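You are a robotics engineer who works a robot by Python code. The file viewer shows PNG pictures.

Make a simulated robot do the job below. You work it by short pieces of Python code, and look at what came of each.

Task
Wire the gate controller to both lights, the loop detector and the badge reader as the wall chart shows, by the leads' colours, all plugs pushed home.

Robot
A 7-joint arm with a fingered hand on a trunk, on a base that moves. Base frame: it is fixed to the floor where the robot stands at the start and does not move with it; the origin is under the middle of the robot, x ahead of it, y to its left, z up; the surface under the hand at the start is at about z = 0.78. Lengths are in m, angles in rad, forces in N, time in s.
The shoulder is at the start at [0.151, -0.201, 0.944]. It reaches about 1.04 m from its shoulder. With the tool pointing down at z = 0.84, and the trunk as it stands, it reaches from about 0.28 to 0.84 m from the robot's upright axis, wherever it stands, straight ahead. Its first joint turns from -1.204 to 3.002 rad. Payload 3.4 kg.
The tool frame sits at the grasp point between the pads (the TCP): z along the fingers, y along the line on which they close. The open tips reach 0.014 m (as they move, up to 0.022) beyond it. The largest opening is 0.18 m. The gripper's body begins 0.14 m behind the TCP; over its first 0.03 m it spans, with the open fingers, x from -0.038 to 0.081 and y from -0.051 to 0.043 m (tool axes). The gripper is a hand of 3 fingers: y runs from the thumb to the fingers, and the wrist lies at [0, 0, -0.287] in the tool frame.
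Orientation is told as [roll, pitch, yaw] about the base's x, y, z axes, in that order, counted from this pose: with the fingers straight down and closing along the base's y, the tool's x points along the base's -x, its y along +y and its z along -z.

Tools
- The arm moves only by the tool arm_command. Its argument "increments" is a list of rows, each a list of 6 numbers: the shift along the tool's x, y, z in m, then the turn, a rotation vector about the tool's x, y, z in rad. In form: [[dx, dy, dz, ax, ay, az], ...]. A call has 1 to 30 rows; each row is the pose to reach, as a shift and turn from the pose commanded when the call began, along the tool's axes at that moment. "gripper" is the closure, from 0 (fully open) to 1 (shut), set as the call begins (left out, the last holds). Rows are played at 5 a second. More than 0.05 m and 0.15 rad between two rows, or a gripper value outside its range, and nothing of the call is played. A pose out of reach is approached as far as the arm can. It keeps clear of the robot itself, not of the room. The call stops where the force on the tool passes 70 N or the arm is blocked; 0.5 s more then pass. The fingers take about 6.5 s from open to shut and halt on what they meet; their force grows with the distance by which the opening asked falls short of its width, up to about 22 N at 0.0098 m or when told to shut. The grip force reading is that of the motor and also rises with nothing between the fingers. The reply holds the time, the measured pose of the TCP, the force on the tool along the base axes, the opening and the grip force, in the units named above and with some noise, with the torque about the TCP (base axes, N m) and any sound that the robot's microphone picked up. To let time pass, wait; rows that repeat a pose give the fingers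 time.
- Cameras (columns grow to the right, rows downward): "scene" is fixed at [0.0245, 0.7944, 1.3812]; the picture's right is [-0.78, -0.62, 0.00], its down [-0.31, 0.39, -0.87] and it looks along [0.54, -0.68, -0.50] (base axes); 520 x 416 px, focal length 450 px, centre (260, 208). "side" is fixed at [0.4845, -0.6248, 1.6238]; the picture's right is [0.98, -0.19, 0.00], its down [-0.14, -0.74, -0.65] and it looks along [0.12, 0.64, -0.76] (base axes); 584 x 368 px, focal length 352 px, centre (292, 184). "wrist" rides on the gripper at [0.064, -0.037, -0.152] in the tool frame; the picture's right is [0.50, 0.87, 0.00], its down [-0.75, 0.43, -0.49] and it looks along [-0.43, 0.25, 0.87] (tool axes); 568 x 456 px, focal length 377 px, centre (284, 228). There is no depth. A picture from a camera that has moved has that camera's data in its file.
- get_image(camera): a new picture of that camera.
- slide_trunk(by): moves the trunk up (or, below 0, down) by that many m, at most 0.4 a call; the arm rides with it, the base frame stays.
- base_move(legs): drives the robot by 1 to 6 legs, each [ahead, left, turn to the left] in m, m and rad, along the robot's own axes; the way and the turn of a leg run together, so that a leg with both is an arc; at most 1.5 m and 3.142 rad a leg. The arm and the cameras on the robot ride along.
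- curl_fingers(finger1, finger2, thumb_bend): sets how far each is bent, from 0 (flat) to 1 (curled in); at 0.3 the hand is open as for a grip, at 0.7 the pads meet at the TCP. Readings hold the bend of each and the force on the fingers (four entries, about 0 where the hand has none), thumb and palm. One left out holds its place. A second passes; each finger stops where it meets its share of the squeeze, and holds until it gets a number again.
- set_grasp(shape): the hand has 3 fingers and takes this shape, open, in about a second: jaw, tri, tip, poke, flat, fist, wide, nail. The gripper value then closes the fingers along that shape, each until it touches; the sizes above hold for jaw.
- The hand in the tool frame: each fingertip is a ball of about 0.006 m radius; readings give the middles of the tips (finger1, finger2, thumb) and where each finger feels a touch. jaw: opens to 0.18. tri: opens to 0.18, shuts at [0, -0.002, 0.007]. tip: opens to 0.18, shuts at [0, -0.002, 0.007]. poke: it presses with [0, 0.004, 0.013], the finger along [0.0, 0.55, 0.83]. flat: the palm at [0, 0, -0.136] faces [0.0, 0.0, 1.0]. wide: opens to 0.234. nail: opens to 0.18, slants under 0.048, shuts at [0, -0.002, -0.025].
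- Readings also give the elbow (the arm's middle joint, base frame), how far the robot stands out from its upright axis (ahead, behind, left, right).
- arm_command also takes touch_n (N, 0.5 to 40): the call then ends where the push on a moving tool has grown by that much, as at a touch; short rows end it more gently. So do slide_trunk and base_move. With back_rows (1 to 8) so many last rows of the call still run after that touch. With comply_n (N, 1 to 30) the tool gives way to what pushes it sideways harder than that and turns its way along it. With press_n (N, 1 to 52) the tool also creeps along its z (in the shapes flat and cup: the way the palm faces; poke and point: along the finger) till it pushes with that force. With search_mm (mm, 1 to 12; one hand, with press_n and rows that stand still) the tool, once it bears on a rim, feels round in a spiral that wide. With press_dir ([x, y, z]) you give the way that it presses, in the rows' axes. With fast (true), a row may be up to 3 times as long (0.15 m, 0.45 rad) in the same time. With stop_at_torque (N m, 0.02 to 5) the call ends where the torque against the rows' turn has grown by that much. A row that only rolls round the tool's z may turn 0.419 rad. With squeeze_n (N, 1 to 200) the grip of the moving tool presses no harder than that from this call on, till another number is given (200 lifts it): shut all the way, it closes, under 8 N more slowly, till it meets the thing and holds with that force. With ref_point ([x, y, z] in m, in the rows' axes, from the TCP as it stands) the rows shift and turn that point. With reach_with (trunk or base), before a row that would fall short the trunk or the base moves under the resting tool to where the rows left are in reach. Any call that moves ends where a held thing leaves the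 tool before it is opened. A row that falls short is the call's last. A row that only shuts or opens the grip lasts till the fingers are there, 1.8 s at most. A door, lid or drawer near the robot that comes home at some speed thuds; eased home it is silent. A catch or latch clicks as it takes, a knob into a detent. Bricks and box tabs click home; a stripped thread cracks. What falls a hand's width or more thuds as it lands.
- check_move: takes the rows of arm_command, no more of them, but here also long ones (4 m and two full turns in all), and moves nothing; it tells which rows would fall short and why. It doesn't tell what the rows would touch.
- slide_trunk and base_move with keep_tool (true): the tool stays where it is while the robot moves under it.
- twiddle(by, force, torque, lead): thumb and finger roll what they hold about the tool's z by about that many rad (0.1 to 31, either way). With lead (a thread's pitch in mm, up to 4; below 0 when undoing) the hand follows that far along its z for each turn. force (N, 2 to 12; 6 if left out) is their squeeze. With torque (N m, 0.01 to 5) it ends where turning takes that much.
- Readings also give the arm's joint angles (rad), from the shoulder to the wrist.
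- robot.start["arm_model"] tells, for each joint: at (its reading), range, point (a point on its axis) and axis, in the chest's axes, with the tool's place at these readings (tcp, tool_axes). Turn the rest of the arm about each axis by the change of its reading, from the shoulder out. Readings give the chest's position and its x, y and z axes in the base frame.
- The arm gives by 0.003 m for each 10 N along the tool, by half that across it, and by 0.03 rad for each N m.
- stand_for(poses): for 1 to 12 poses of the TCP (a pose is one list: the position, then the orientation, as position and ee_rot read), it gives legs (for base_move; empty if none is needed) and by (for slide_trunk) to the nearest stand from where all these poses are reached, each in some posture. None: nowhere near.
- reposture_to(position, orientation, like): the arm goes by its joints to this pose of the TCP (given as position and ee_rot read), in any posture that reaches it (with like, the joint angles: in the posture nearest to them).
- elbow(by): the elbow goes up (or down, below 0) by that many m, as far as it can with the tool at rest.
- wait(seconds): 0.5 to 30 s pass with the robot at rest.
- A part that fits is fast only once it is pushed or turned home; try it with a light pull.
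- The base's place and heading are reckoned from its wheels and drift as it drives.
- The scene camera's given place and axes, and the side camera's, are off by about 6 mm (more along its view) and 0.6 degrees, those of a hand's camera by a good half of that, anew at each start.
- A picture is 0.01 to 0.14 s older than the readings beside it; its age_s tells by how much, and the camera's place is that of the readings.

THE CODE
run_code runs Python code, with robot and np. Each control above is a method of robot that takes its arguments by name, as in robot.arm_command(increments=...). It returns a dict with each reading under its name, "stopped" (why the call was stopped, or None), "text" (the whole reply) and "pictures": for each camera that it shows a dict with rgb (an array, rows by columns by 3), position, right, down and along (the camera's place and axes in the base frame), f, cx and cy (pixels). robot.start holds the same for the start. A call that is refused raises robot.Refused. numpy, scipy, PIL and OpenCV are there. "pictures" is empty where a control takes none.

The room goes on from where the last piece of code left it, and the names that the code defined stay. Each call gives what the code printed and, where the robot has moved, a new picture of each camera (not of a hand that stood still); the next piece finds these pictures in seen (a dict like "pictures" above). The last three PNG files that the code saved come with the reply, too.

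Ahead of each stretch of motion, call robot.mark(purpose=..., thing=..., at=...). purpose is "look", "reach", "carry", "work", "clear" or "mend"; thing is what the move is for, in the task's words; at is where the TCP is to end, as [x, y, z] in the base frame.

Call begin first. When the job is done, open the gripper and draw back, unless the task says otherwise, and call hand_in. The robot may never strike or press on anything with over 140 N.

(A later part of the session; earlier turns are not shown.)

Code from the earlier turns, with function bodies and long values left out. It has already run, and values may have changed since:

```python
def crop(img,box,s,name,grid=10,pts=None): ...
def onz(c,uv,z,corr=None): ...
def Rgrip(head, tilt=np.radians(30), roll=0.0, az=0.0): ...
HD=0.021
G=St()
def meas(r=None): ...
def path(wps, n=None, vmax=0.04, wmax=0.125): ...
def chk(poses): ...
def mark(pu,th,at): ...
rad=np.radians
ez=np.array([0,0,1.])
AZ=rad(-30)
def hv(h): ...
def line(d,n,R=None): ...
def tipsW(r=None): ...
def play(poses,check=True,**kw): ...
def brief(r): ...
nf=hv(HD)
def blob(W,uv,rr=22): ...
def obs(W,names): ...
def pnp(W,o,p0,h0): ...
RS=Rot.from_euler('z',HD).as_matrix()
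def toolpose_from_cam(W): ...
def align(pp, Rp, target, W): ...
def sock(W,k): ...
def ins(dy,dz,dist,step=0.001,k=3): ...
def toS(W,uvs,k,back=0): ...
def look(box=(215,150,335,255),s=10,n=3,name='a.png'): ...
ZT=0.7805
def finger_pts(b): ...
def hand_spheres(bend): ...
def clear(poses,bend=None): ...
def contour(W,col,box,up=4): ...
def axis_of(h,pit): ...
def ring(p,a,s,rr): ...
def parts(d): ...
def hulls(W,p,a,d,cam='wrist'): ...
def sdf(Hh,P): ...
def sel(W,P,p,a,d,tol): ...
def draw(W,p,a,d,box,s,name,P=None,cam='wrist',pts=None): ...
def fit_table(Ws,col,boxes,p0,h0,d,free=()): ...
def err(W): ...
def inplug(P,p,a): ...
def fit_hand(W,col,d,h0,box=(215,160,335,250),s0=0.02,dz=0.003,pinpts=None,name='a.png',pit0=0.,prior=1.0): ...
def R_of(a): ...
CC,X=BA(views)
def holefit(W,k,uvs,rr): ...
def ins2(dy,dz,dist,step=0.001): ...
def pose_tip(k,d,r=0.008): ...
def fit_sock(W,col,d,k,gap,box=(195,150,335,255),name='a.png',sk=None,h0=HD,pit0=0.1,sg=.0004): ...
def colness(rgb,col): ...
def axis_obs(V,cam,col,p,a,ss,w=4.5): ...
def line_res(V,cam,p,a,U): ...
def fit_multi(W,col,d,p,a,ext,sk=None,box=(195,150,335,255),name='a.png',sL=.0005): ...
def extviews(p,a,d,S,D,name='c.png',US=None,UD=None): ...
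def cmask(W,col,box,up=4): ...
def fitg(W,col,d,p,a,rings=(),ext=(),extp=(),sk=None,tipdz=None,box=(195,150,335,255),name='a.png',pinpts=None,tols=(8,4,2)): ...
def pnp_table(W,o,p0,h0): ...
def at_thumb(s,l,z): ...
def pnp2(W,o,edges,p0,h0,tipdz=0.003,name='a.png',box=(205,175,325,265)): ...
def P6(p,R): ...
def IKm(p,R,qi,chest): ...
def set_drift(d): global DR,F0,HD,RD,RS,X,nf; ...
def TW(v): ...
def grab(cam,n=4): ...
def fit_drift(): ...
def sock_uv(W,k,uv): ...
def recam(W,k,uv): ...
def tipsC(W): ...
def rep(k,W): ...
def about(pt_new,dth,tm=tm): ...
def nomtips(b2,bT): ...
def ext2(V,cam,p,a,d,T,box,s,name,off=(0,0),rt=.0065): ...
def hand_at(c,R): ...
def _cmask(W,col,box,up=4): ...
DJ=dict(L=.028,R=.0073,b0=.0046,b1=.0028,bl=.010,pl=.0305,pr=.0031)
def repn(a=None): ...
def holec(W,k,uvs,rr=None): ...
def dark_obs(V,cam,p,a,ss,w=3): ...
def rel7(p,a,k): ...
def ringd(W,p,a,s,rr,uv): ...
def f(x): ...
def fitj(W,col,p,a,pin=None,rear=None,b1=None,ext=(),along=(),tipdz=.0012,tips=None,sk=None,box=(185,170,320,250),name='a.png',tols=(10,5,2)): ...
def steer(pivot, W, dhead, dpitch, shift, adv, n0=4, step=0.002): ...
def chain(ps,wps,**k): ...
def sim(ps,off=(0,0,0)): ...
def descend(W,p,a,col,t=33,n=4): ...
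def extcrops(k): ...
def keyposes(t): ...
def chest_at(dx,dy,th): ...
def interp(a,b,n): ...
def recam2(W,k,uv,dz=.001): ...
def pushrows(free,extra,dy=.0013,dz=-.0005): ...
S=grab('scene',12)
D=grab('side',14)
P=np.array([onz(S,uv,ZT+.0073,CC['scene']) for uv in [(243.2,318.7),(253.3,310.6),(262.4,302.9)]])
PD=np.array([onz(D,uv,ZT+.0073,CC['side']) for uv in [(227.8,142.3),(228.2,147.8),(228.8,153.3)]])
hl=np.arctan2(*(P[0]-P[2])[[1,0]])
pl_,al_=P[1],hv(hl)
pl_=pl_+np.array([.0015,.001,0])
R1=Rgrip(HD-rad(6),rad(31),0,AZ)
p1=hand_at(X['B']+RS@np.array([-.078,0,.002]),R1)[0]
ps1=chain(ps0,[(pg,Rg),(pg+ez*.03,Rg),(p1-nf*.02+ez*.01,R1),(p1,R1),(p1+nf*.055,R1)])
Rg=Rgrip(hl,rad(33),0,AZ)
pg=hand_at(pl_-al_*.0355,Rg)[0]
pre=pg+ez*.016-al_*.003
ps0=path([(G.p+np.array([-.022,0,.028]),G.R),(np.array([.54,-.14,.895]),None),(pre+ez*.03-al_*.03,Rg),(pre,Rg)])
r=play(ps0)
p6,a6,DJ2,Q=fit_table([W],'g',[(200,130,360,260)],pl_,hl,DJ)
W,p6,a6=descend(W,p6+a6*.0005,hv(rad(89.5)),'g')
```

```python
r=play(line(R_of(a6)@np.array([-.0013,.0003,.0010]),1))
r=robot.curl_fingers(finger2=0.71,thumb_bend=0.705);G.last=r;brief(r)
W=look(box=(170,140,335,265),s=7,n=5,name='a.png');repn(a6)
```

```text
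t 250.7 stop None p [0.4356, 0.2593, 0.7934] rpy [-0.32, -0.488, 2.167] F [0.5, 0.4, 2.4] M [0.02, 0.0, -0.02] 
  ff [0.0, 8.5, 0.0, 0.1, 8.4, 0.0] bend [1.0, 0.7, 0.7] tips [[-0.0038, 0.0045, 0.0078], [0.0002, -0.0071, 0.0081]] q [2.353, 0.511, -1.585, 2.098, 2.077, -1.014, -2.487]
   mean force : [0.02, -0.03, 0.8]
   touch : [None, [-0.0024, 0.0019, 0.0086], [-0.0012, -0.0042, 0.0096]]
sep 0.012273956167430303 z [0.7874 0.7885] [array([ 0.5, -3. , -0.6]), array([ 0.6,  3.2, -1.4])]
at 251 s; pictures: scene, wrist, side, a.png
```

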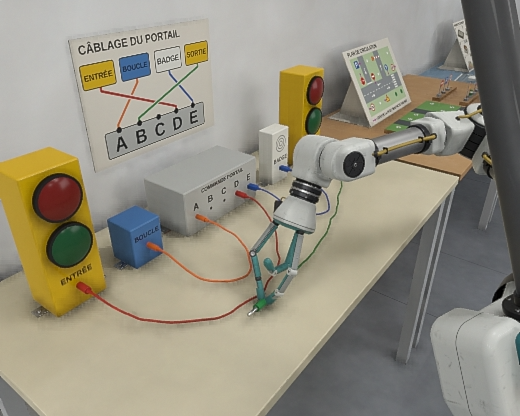

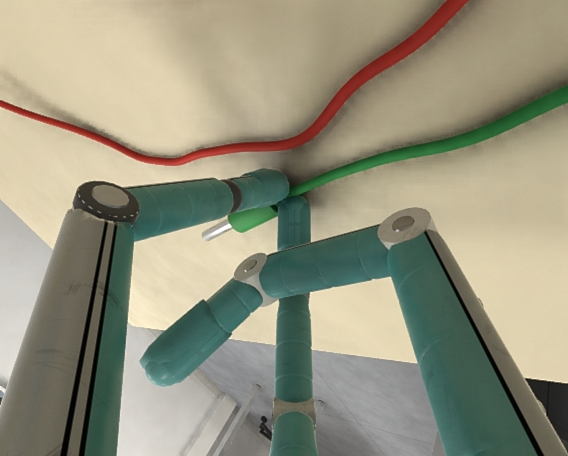

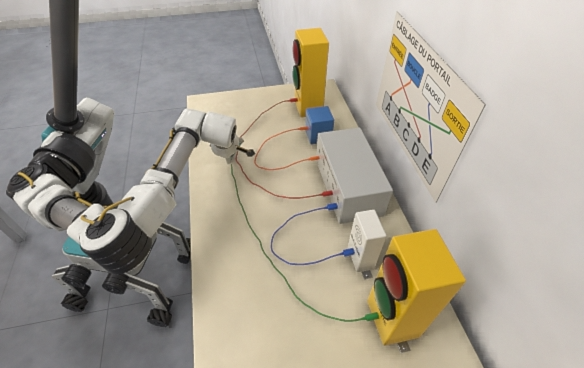

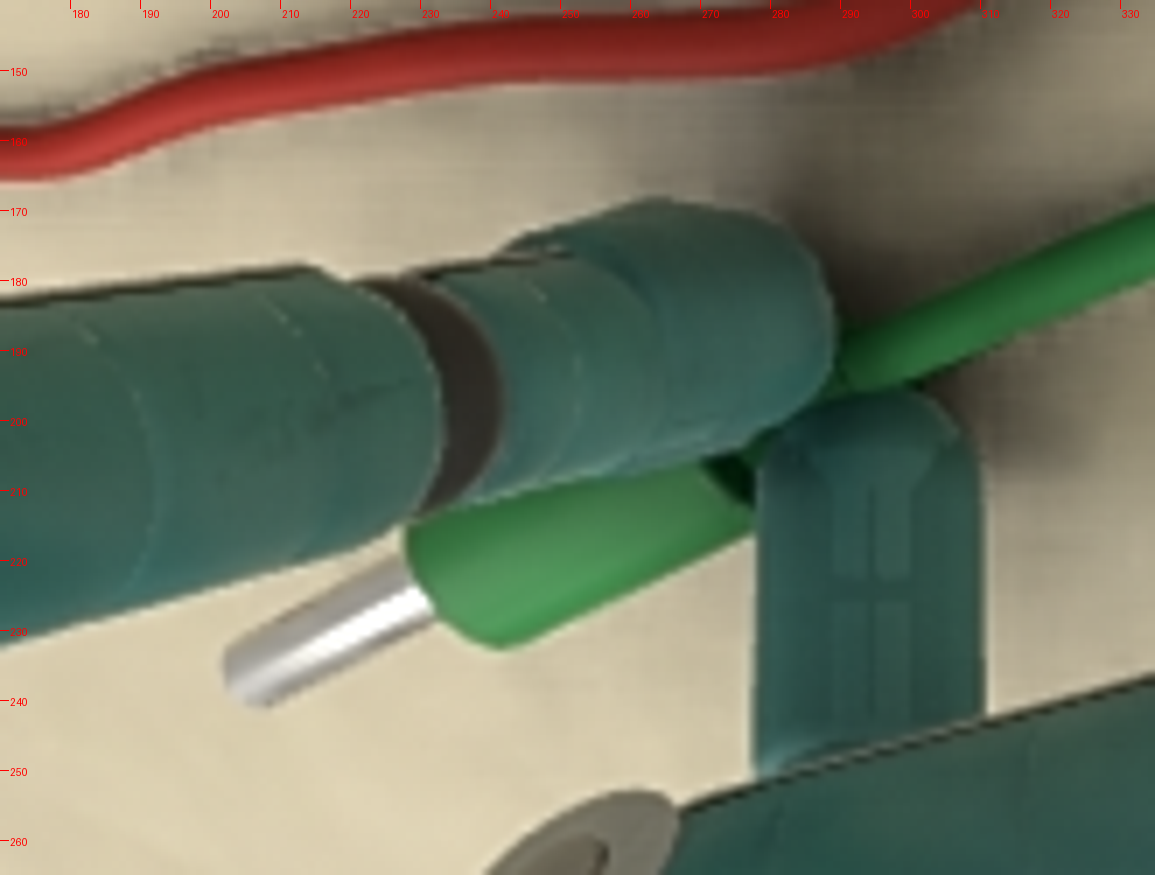

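```python
R1=Rgrip(HD-rad(12),rad(30),0,AZ);p1=hand_at(X['B']+np.array([.001,.002,0])+RS@np.array([-.080,0,.002]),R1)[0]+np.array([0,.002,.003])
ps=path([(G.p+ez*.024+np.array([.002,-0.002,0]),G.R),(np.array([.52,.16,.852]),None),(p1-nf*.025+ez*.005,R1),(p1,R1)],wmax=.11,vmax=.03)
print(len(ps),clear(ps),clear([(p1+nf*.05,R1)]))
mark('carry','green plug to socket B',p1)
r=play(ps);brief(r)
W=look(box=(175,170,320,260),s=8.5,n=10,name='a.png');repn()
S=grab('scene',10);D=grab('side',14);extcrops('B')
```

```text
21 {} {'ctl': (0.0133, 0, 34)}
t 255.7 stop None p [0.6354, 0.1152, 0.8311] rpy [-0.284, -0.455, 0.397] F [0.6, -0.9, -0.2] M [0.0, -0.01, 0.02] 
  ff [0.1, 8.9, 0.1, 0.0, 8.4, 0.0] bend [1.0, 0.7, 0.7] tips [[-0.0038, 0.0045, 0.0078], [0.0002, -0.0071, 0.0081]] q [2.63, 0.291, -1.929, 1.861, 1.522, -1.147, -0.665]
   touch : [None, [-0.0023, 0.0021, 0.0092], [-0.0005, -0.0036, 0.0099]]
sep 0.012273956167430287 z [0.8249 0.8258] [array([ 0. , -2.9, -1.3]), array([ 0.6,  3.3, -2.1])]
scene [211.0879 208.1138]
side [323.384  168.7284]
wrist [201.5999 237.3738]
at 256 s; pictures: scene, wrist, side, a.png, b.png, c.png
```

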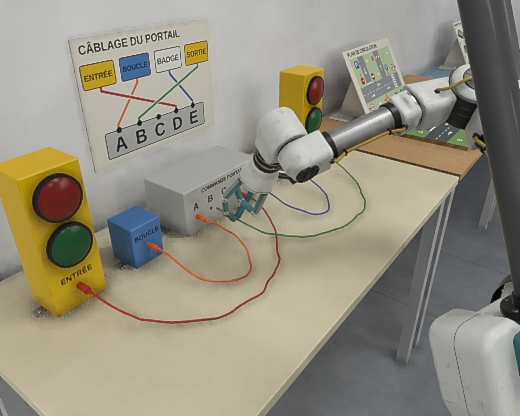

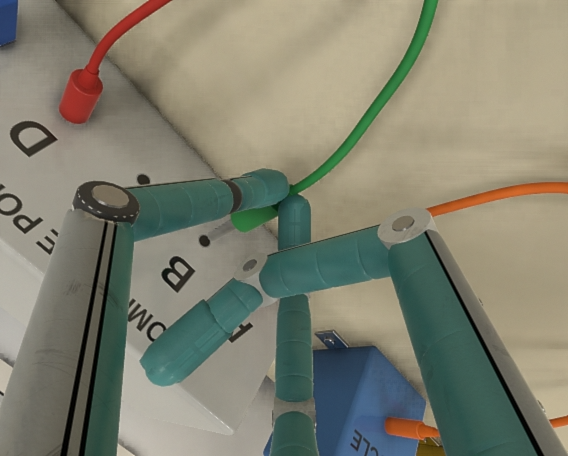

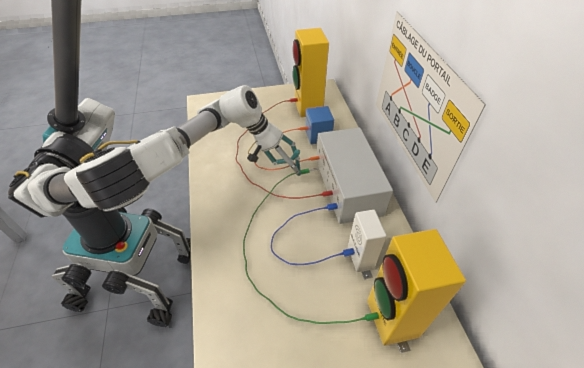

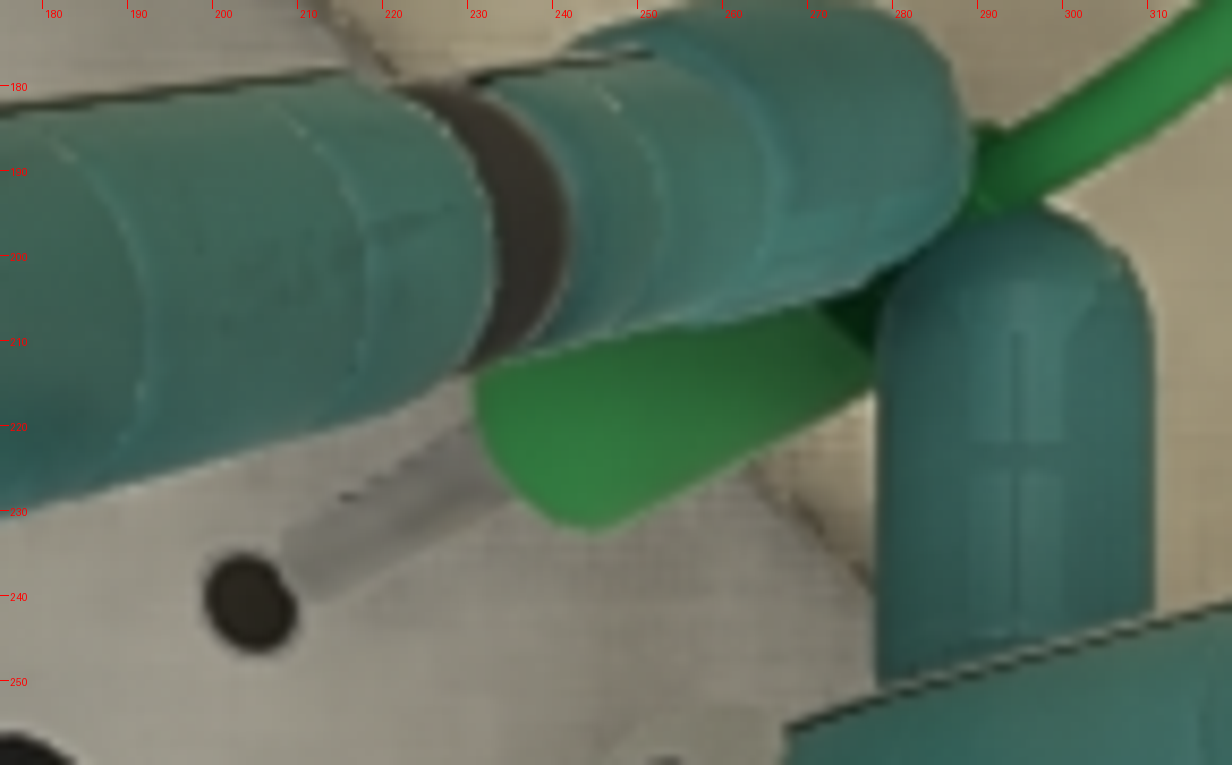

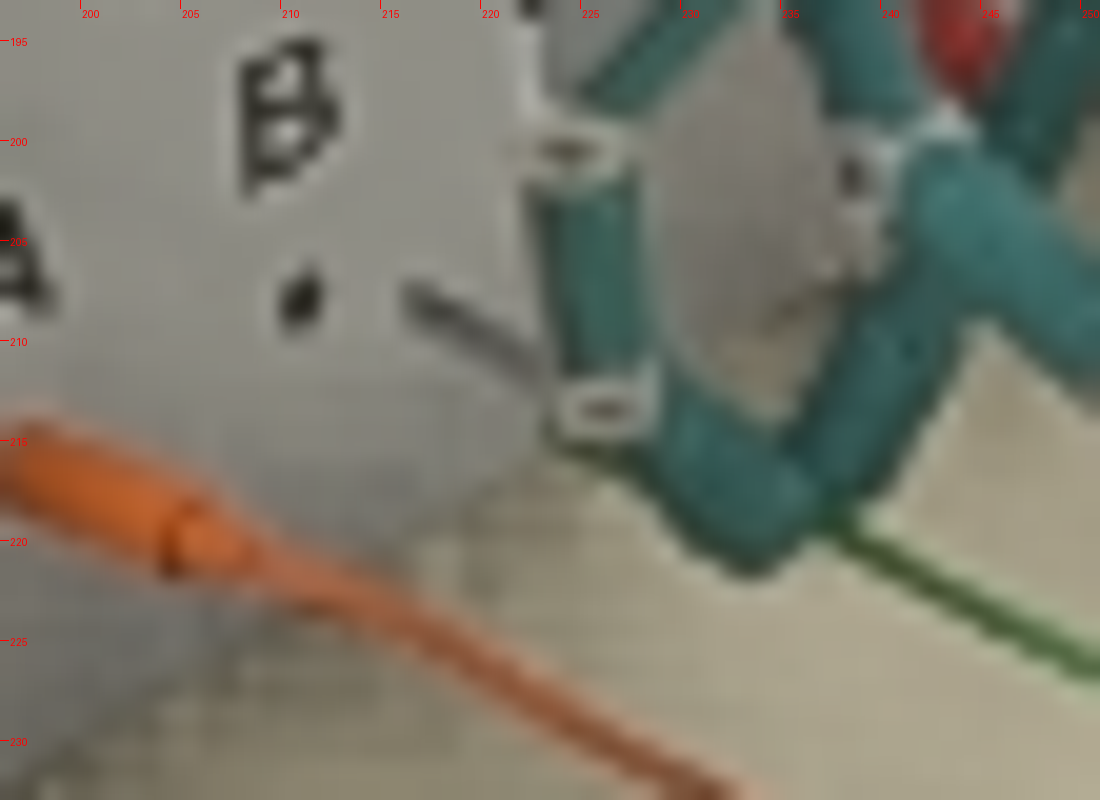

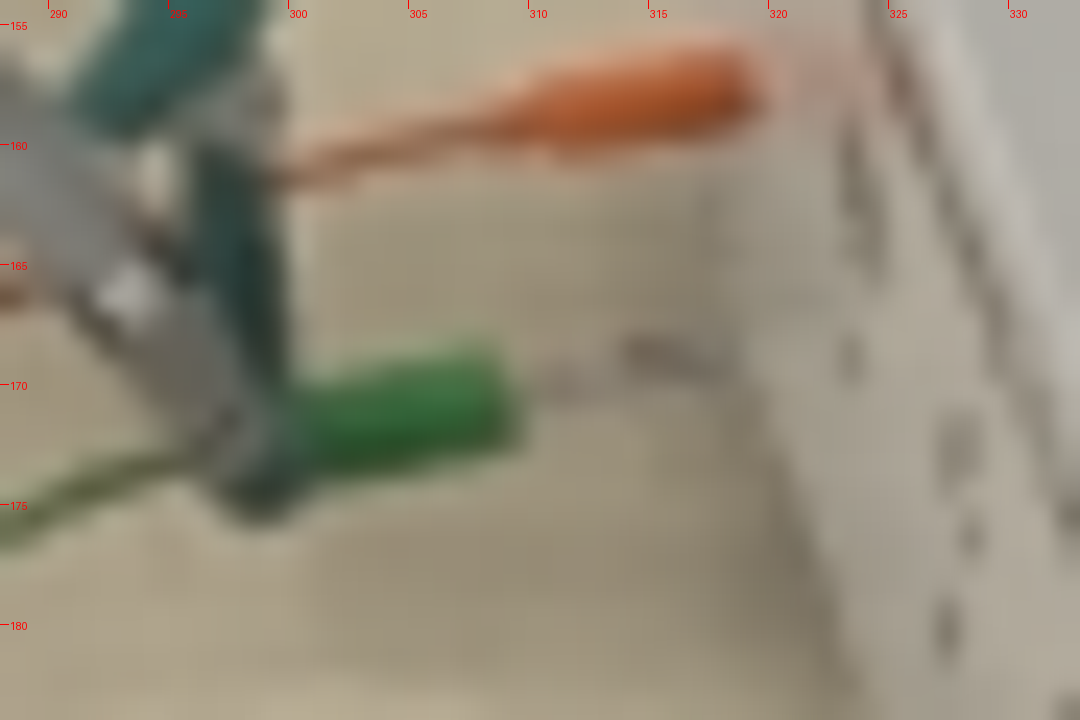

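```python
W2=recam2(W,'B',(204.5,240.8))
p7=X['B']+RS@np.array([-.043,0,0.001]);a7=axis_of(HD-.02,0.08)
UD=np.r_[[(317.3,169.1),(311.5,170.1)],dark_obs(D,'side',p7,a7,[-.005,-.012,-.018],w=5)]-[.1,.15];print(UD)
US=np.array([(217.5,208.4),(221,210.3)])+[0,.1]
pin=[(209,232),(208.2,234.5),(210.5,239.5),(213,240.6),(218,238),(226,233.5),(233,229.7),(219,227.2),(228,221)]
p7,a7=fitj(W2,'g',p7,a7,pin=pin,rear=[(271,205.7),(274,209),(277.5,211.7)],ext=[(D,'side',UD),(S,'scene',US)],along=[(D,'side',DJ['pl'],(318.6,168.9)),(D,'side',0,(309.1,170.6)),(S,'scene',DJ['pl'],(216.4,207.9))],tips=-.035,tipdz=.0028)
rel7(p7,a7,'B');extviews(p7,a7,DJ,S,D,UD=UD,US=US)
```

```text
shift [-0.0021 -0.0032  0.001 ]
[[317.2    168.95  ]
 [311.4    169.95  ]
 [308.4658 170.7866]
 [306.2671 171.1612]
 [304.3957 171.5578]]
front [0.6759 0.1104 0.8263] head,pitch [-0.7367  6.7382] sd [0.0004 0.0001 0.0003 0.0048 0.0053] res [-0.  -0.6 -0.5 -0.2 -1.2 -1.6 -1.6 -2.4 -0.1 -0.7 -0.9 -0.5  0.2  0.8  0.2  0.5  0.4  0.6  0.4 -1.6  0.7 -1.8 -0.2  1.5 -0.3] 
 tips [[-0.0354  0.0059  0.0039]
 [-0.0353 -0.0064  0.0048]]
tip [-0.0183 -0.0022  0.0056] front [-0.0458 -0.0013  0.0023] boot [-0.0805 -0.0001 -0.0018] dhead -1.9069693140275719
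at 256 s; pictures: a.png, c.png
```

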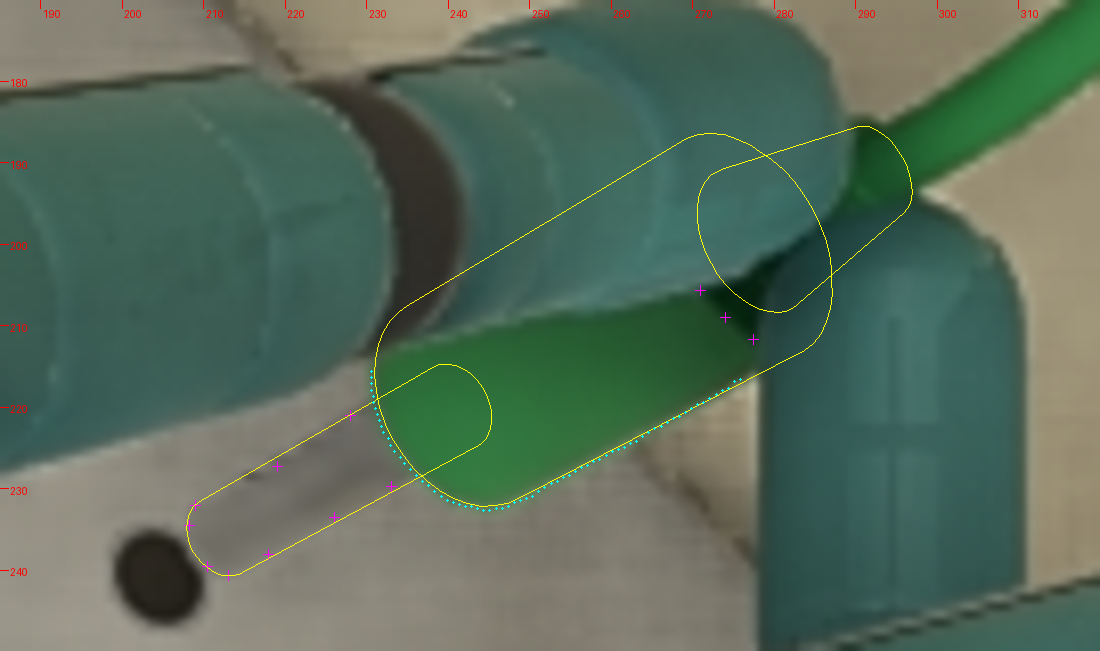

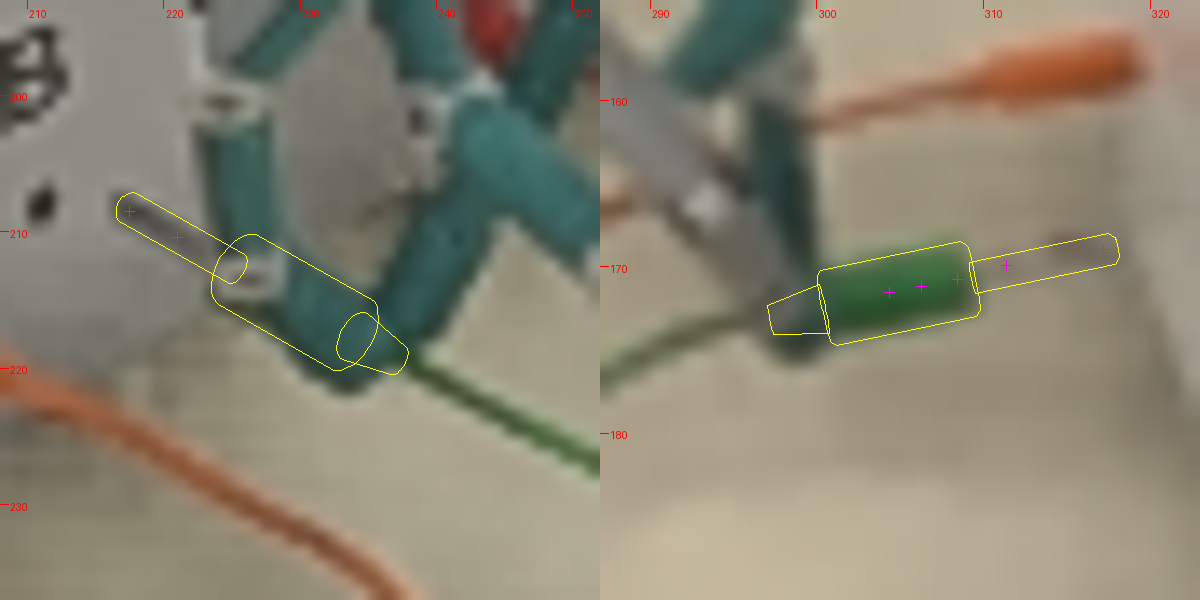

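```python
ps=steer(p7-a7*.035,W2,rad(1.8),rad(-6.6),(.0001,0.0017),.026,n0=5)
print(clear([(ps[-1][0]+nf*.027,ps[-1][1])]))
mark('work','green plug into socket B',ps[-1][0]+nf*.02)
r=play(ps,touch_n=3);brief(r)
W=look(box=(180,160,320,260),s=8.5,n=5,name='a.png');rep('B',W)
S=grab('scene',6);D=grab('side',6);extcrops('B')
```

```text
{'ctl': (0.0072, 0, 34)}
t 258.7 stop None p [0.6637, 0.1159, 0.8352] rpy [-0.238, -0.346, 0.412] F [-2.7, -0.3, -0.9] M [-0.01, 0.06, -0.02] 
  ff [0.1, 9.2, 0.0, 0.1, 10.3, 0.0] bend [1.0, 0.7, 0.7] tips [[-0.0035, 0.0057, 0.007], [0.0002, -0.0071, 0.0081]] q [2.576, 0.202, -1.874, 1.616, 1.682, -1.232, -0.902]
   touch : [None, [-0.0029, 0.0026, 0.0093], [-0.0022, -0.0047, 0.0109]]
tips [[-0.0538  0.0104  0.0047]
 [-0.0528 -0.003   0.0053]] [[-0.0541  0.0109  0.0044]
 [-0.053  -0.0025  0.005 ]] sep 0.013369367973094322
 n 1 [ 0.0013 -0.0033 -0.0016] at [-0.0525  0.0071  0.0031]
 n 2 [ 0.0025  0.0028 -0.0023] at [-0.0503 -0.0001  0.003 ]
scene [211.0879 208.1138]
side [323.384  168.7284]
wrist [216.8032 225.5266]
at 259 s; pictures: scene, wrist, side, a.png, b.png, c.png
```

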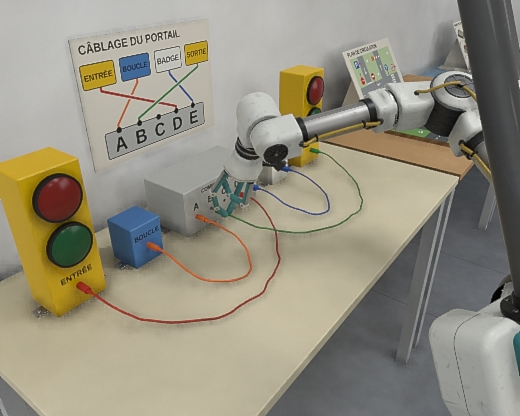

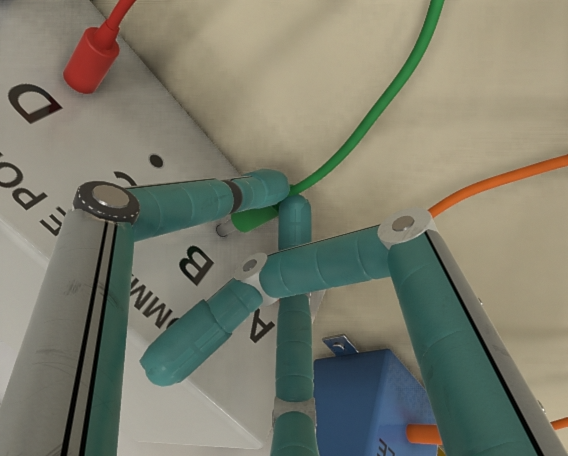

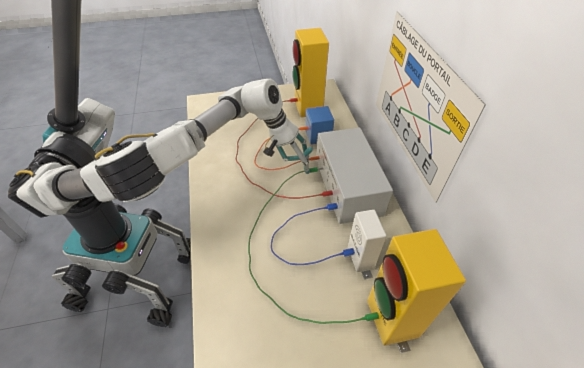

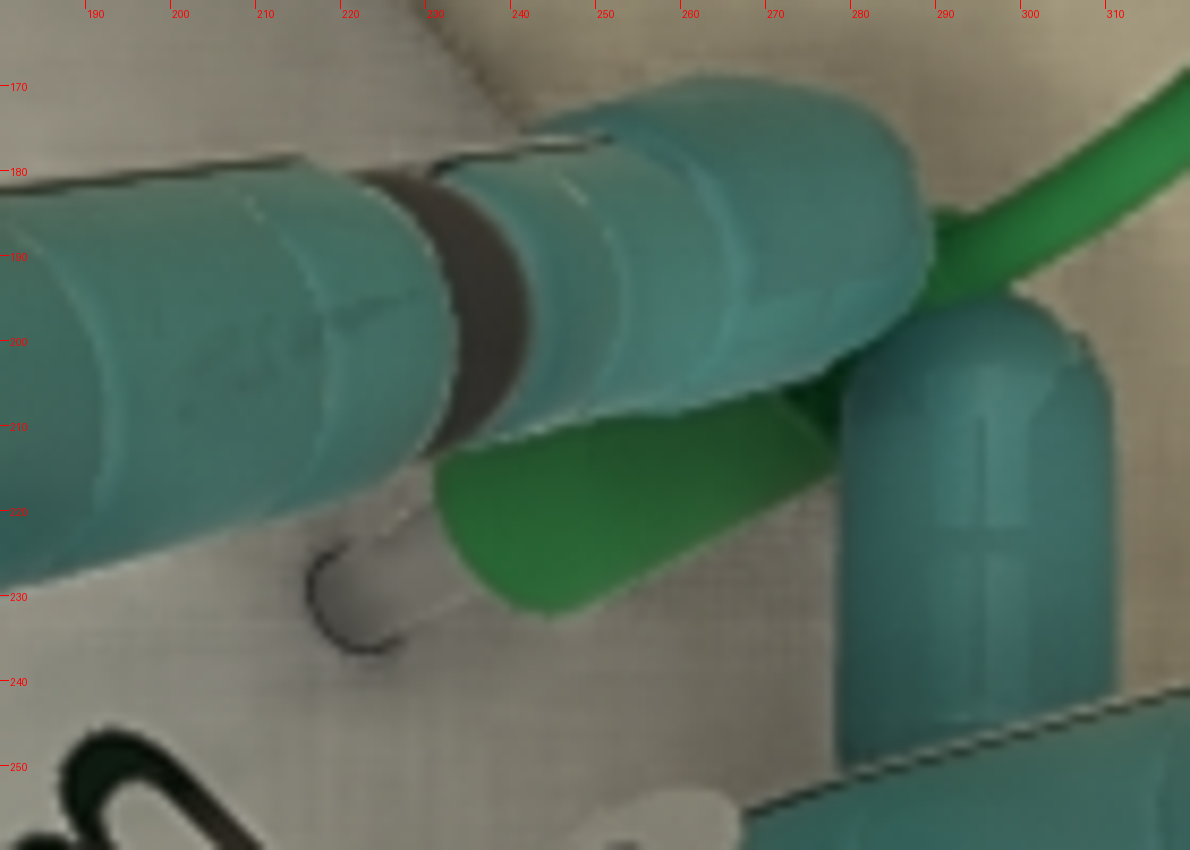

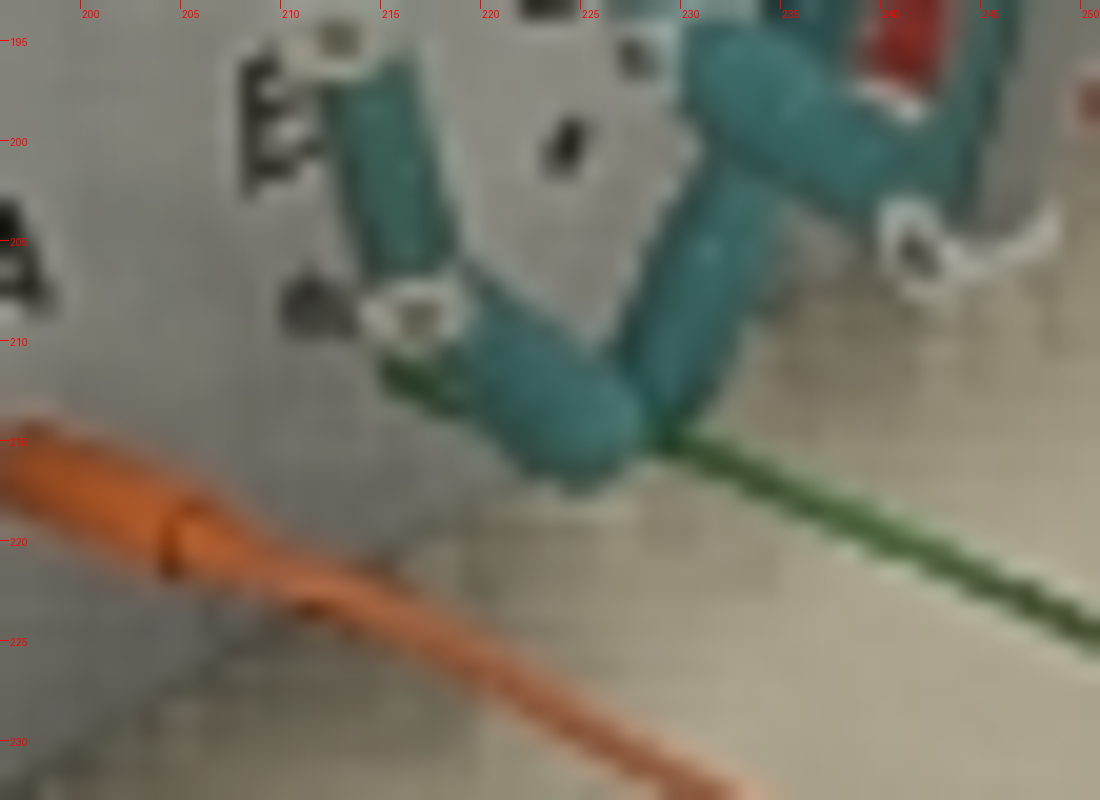

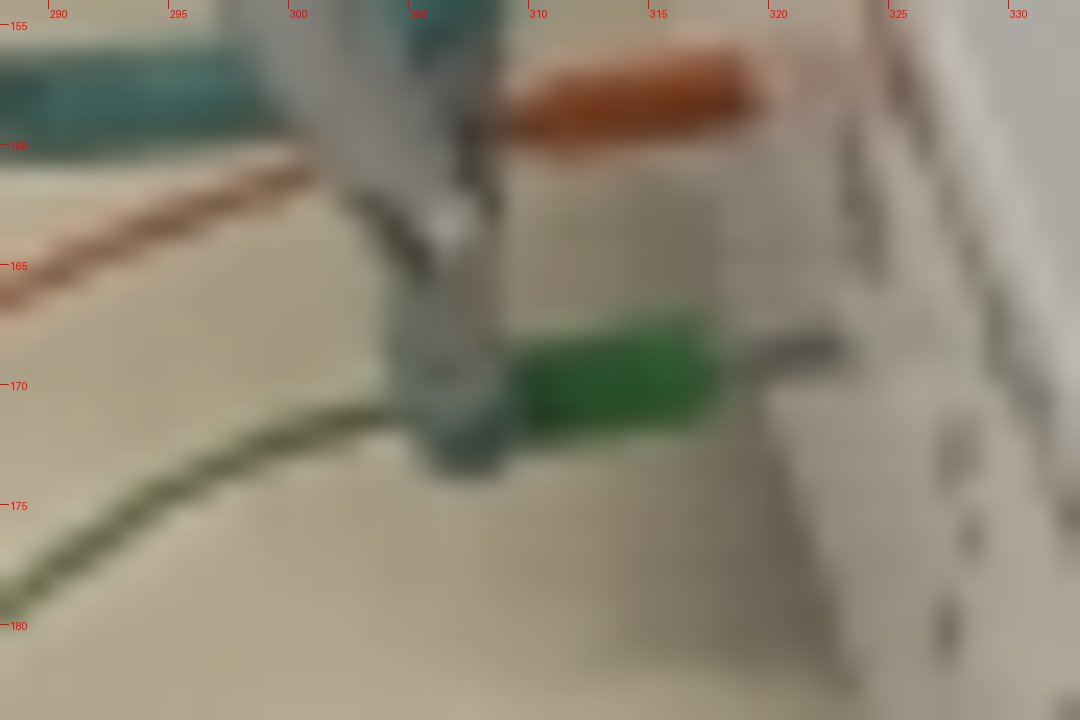

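```python
r=play(pushrows(.0035,.0245,dy=.0012,dz=-.0013),touch_n=20);brief(r)
W=look(box=(180,160,320,260),s=8.5,n=5,name='a.png');rep('B',W)
S=grab('scene',6);D=grab('side',6);extcrops('B')
```

```text
t 263.0 stop None p [0.6853, 0.1157, 0.833] rpy [-0.236, -0.338, 0.406] F [-16.1, -2.8, 0.3] M [-0.04, 0.09, -0.08] 
  ff [0.0, 9.4, 0.0, 0.1, 17.9, 0.1] bend [1.0, 0.71, 0.69] tips [[-0.0026, 0.0058, 0.0052], [0.0003, -0.0078, 0.0072]] q [2.539, 0.143, -1.874, 1.489, 1.7, -1.243, -0.969]
   touch : [None, [-0.0029, 0.0026, 0.0103], [-0.0031, -0.0082, 0.0102]]
   heard : snap
tips [[-0.0337  0.0096  0.0038]
 [-0.0315 -0.0042  0.004 ]] [[-0.0329  0.0102  0.0038]
 [-0.0306 -0.0036  0.0041]] sep 0.014048843368761707
 n 1 [ 0.0032 -0.0034 -0.0039] at [-0.0305  0.0063 -0.    ]
 n 2 [ 0.0042  0.0005 -0.0015] at [-0.0272 -0.0037  0.0025]
scene [211.0879 208.1138]
side [323.384  168.7284]
wrist [241.1463 214.4758]
at 263 s; pictures: scene, wrist, side, a.png, b.png, c.png
```

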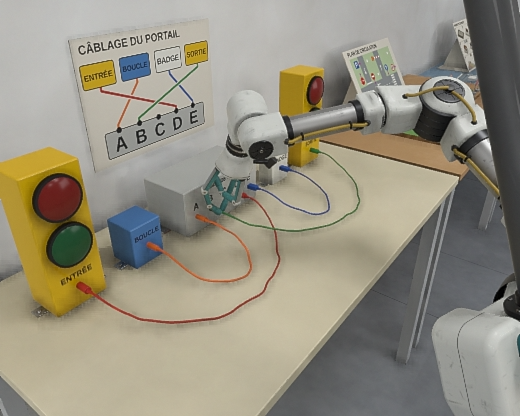

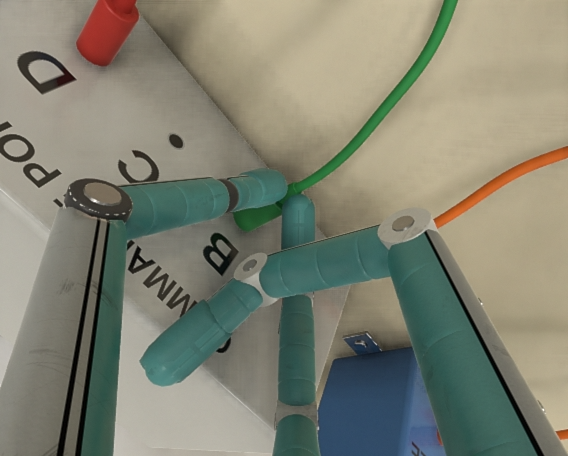

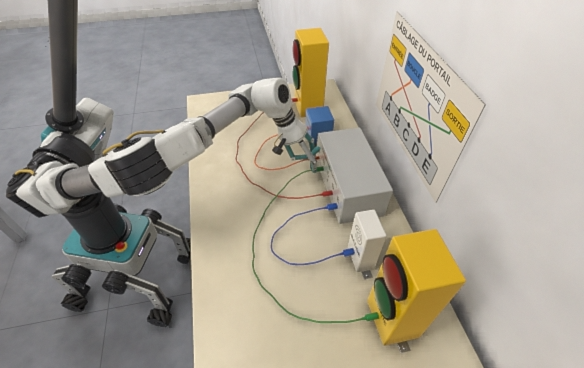

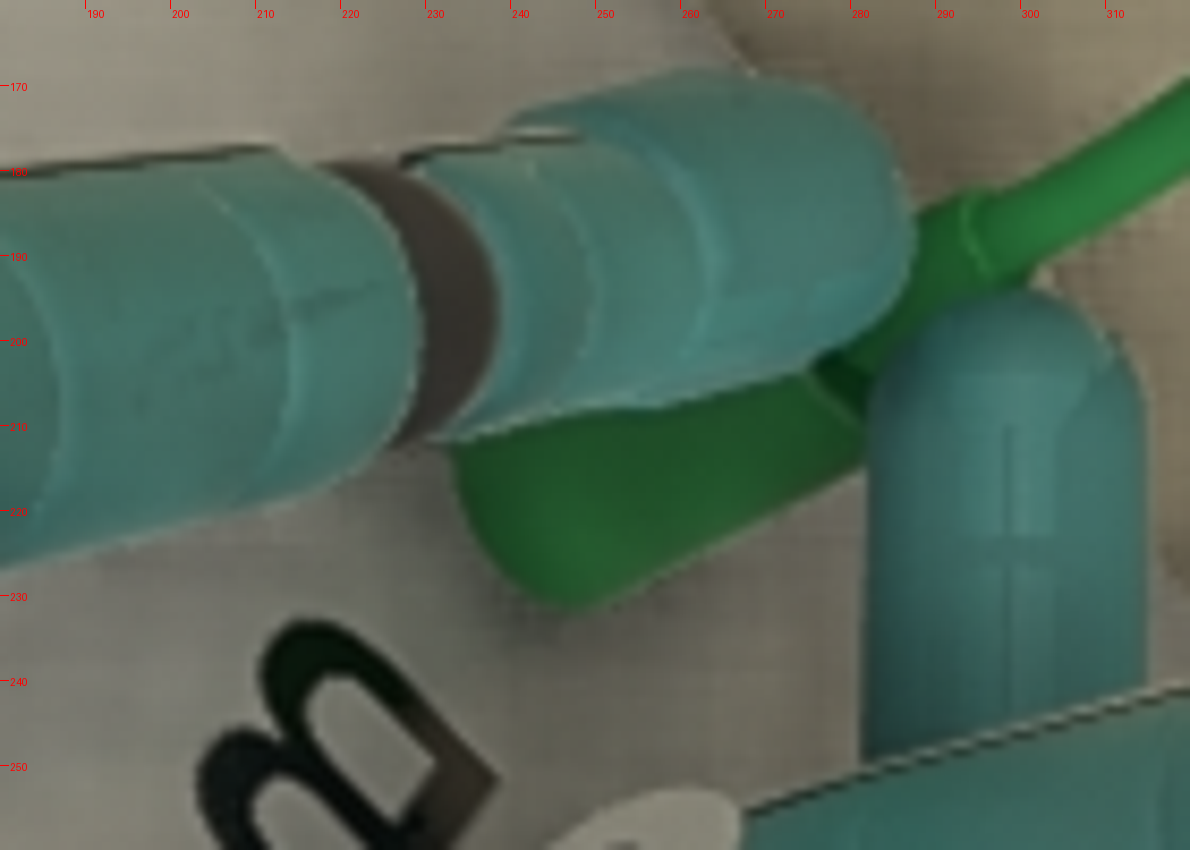

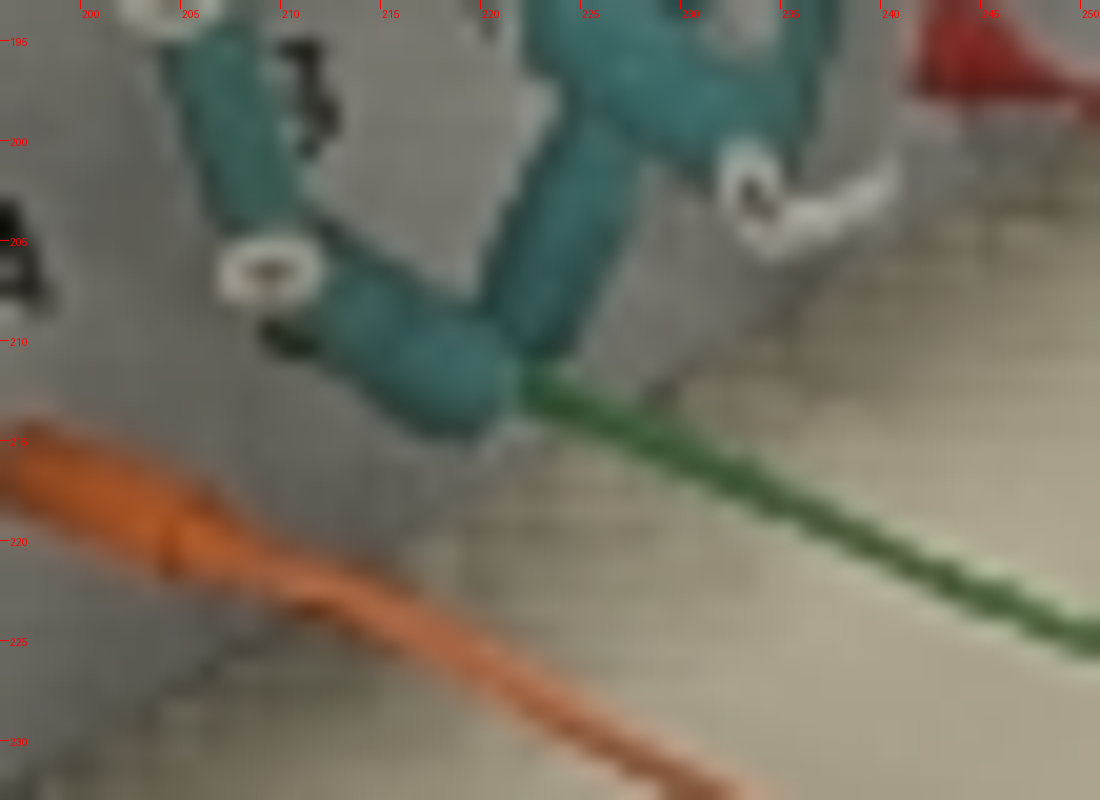

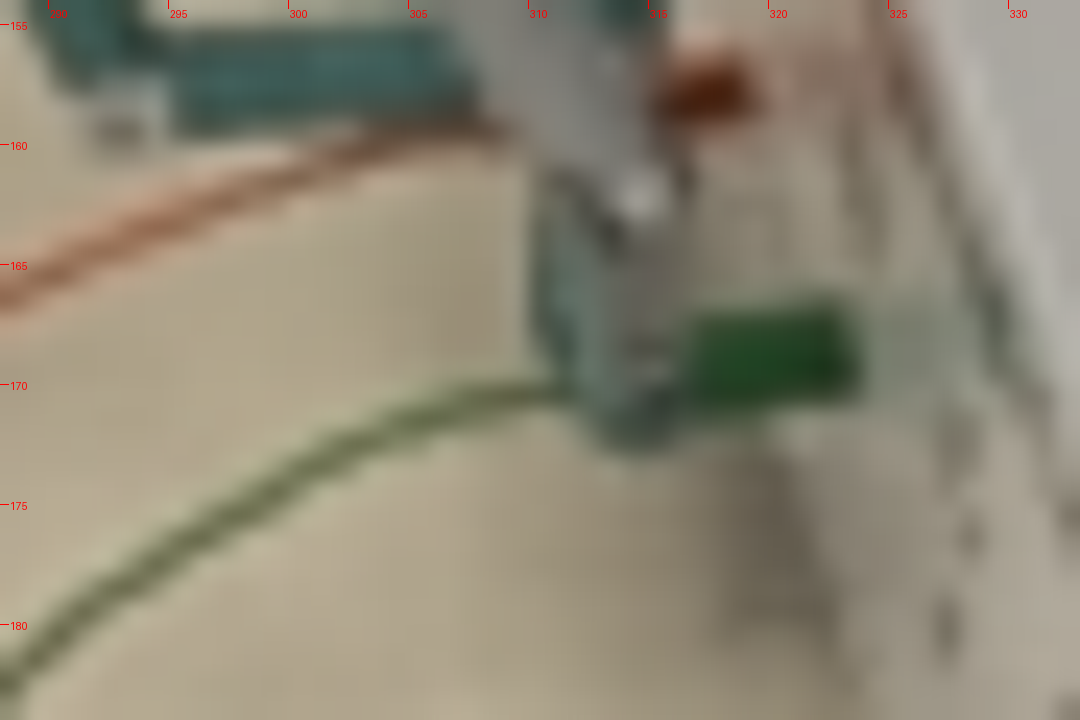

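```python
r=play(line(RS@np.array([-.0105,-.001,-.0003]),4));brief(r)
pe=np.array([.50,.06,.96])
mark('clear','green plug at socket B',pe)
r=robot.curl_fingers(finger2=0.638,thumb_bend=0.638);G.last=r;brief(r)
W=look(box=(180,160,320,260),s=6)
Re=Rgrip(HD-rad(10),rad(18),0,AZ)
ps=path([(G.p+np.array([-.022,0,.028]),G.R),(pe,Re)],vmax=.03);print(len(ps),clear(ps),ps[5][0])
r=play(ps[:6]);r=play(ps[6:],gripper=0.0);brief(r)
S=grab('scene',12);D=grab('side',12)
crop(S,(50,10,380,335),3.6,'b.png',grid=0);crop(D,(220,70,420,345),4.2,'c.png',grid=0)
```

```text
t 264.4 stop None p [0.6809, 0.1166, 0.8335] rpy [-0.239, -0.347, 0.412] F [1.0, 0.2, 0.2] M [-0.04, -0.01, -0.01] 
  ff [0.1, 7.1, 0.1, 0.1, 6.5, 0.0] bend [1.0, 0.7, 0.7] tips [[-0.005, 0.0054, 0.0055], [0.0003, -0.0076, 0.0087]] q [2.546, 0.168, -1.874, 1.532, 1.686, -1.23, -0.949]
   touch : [None, [-0.0057, 0.0008, 0.0111], [-0.0008, -0.0051, 0.0098]]
t 265.8 stop None p [0.68, 0.1164, 0.8332] rpy [-0.238, -0.347, 0.411] F [0.2, 0.4, -1.1] M [0.0, 0.0, -0.01] 
  ff [0.0, 0.0, 0.0, 0.0, 0.0, 0.0] bend [1.0, 0.63, 0.63] tips [[-0.0203, 0.0109, 0.0079], [0.0, -0.022, 0.0069]] q [2.546, 0.168, -1.874, 1.534, 1.686, -1.232, -0.948]
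   mean force : [-0.42, 0.19, 0.0]
11 {'ctl': (0.014, 0, 34)} [0.5853 0.0982 0.9177]
t 269.5 stop None p [0.5001, 0.0594, 0.9577] rpy [-0.163, -0.277, 0.39] F [-0.5, 0.6, -0.9] M [0.06, 0.01, -0.05] 
  ff [0.0, 0.0, 0.1, 0.0, 0.1, 0.0] bend [0.3, 0.3, 0.3] tips [[-0.0833, 0.047, 0.0079], [0.0002, -0.0961, 0.0067]] q [2.669, 0.539, -1.531, 1.915, 1.899, -1.607, -0.885]
at 269 s; pictures: scene, wrist, side, a.png, b.png, c.png
```

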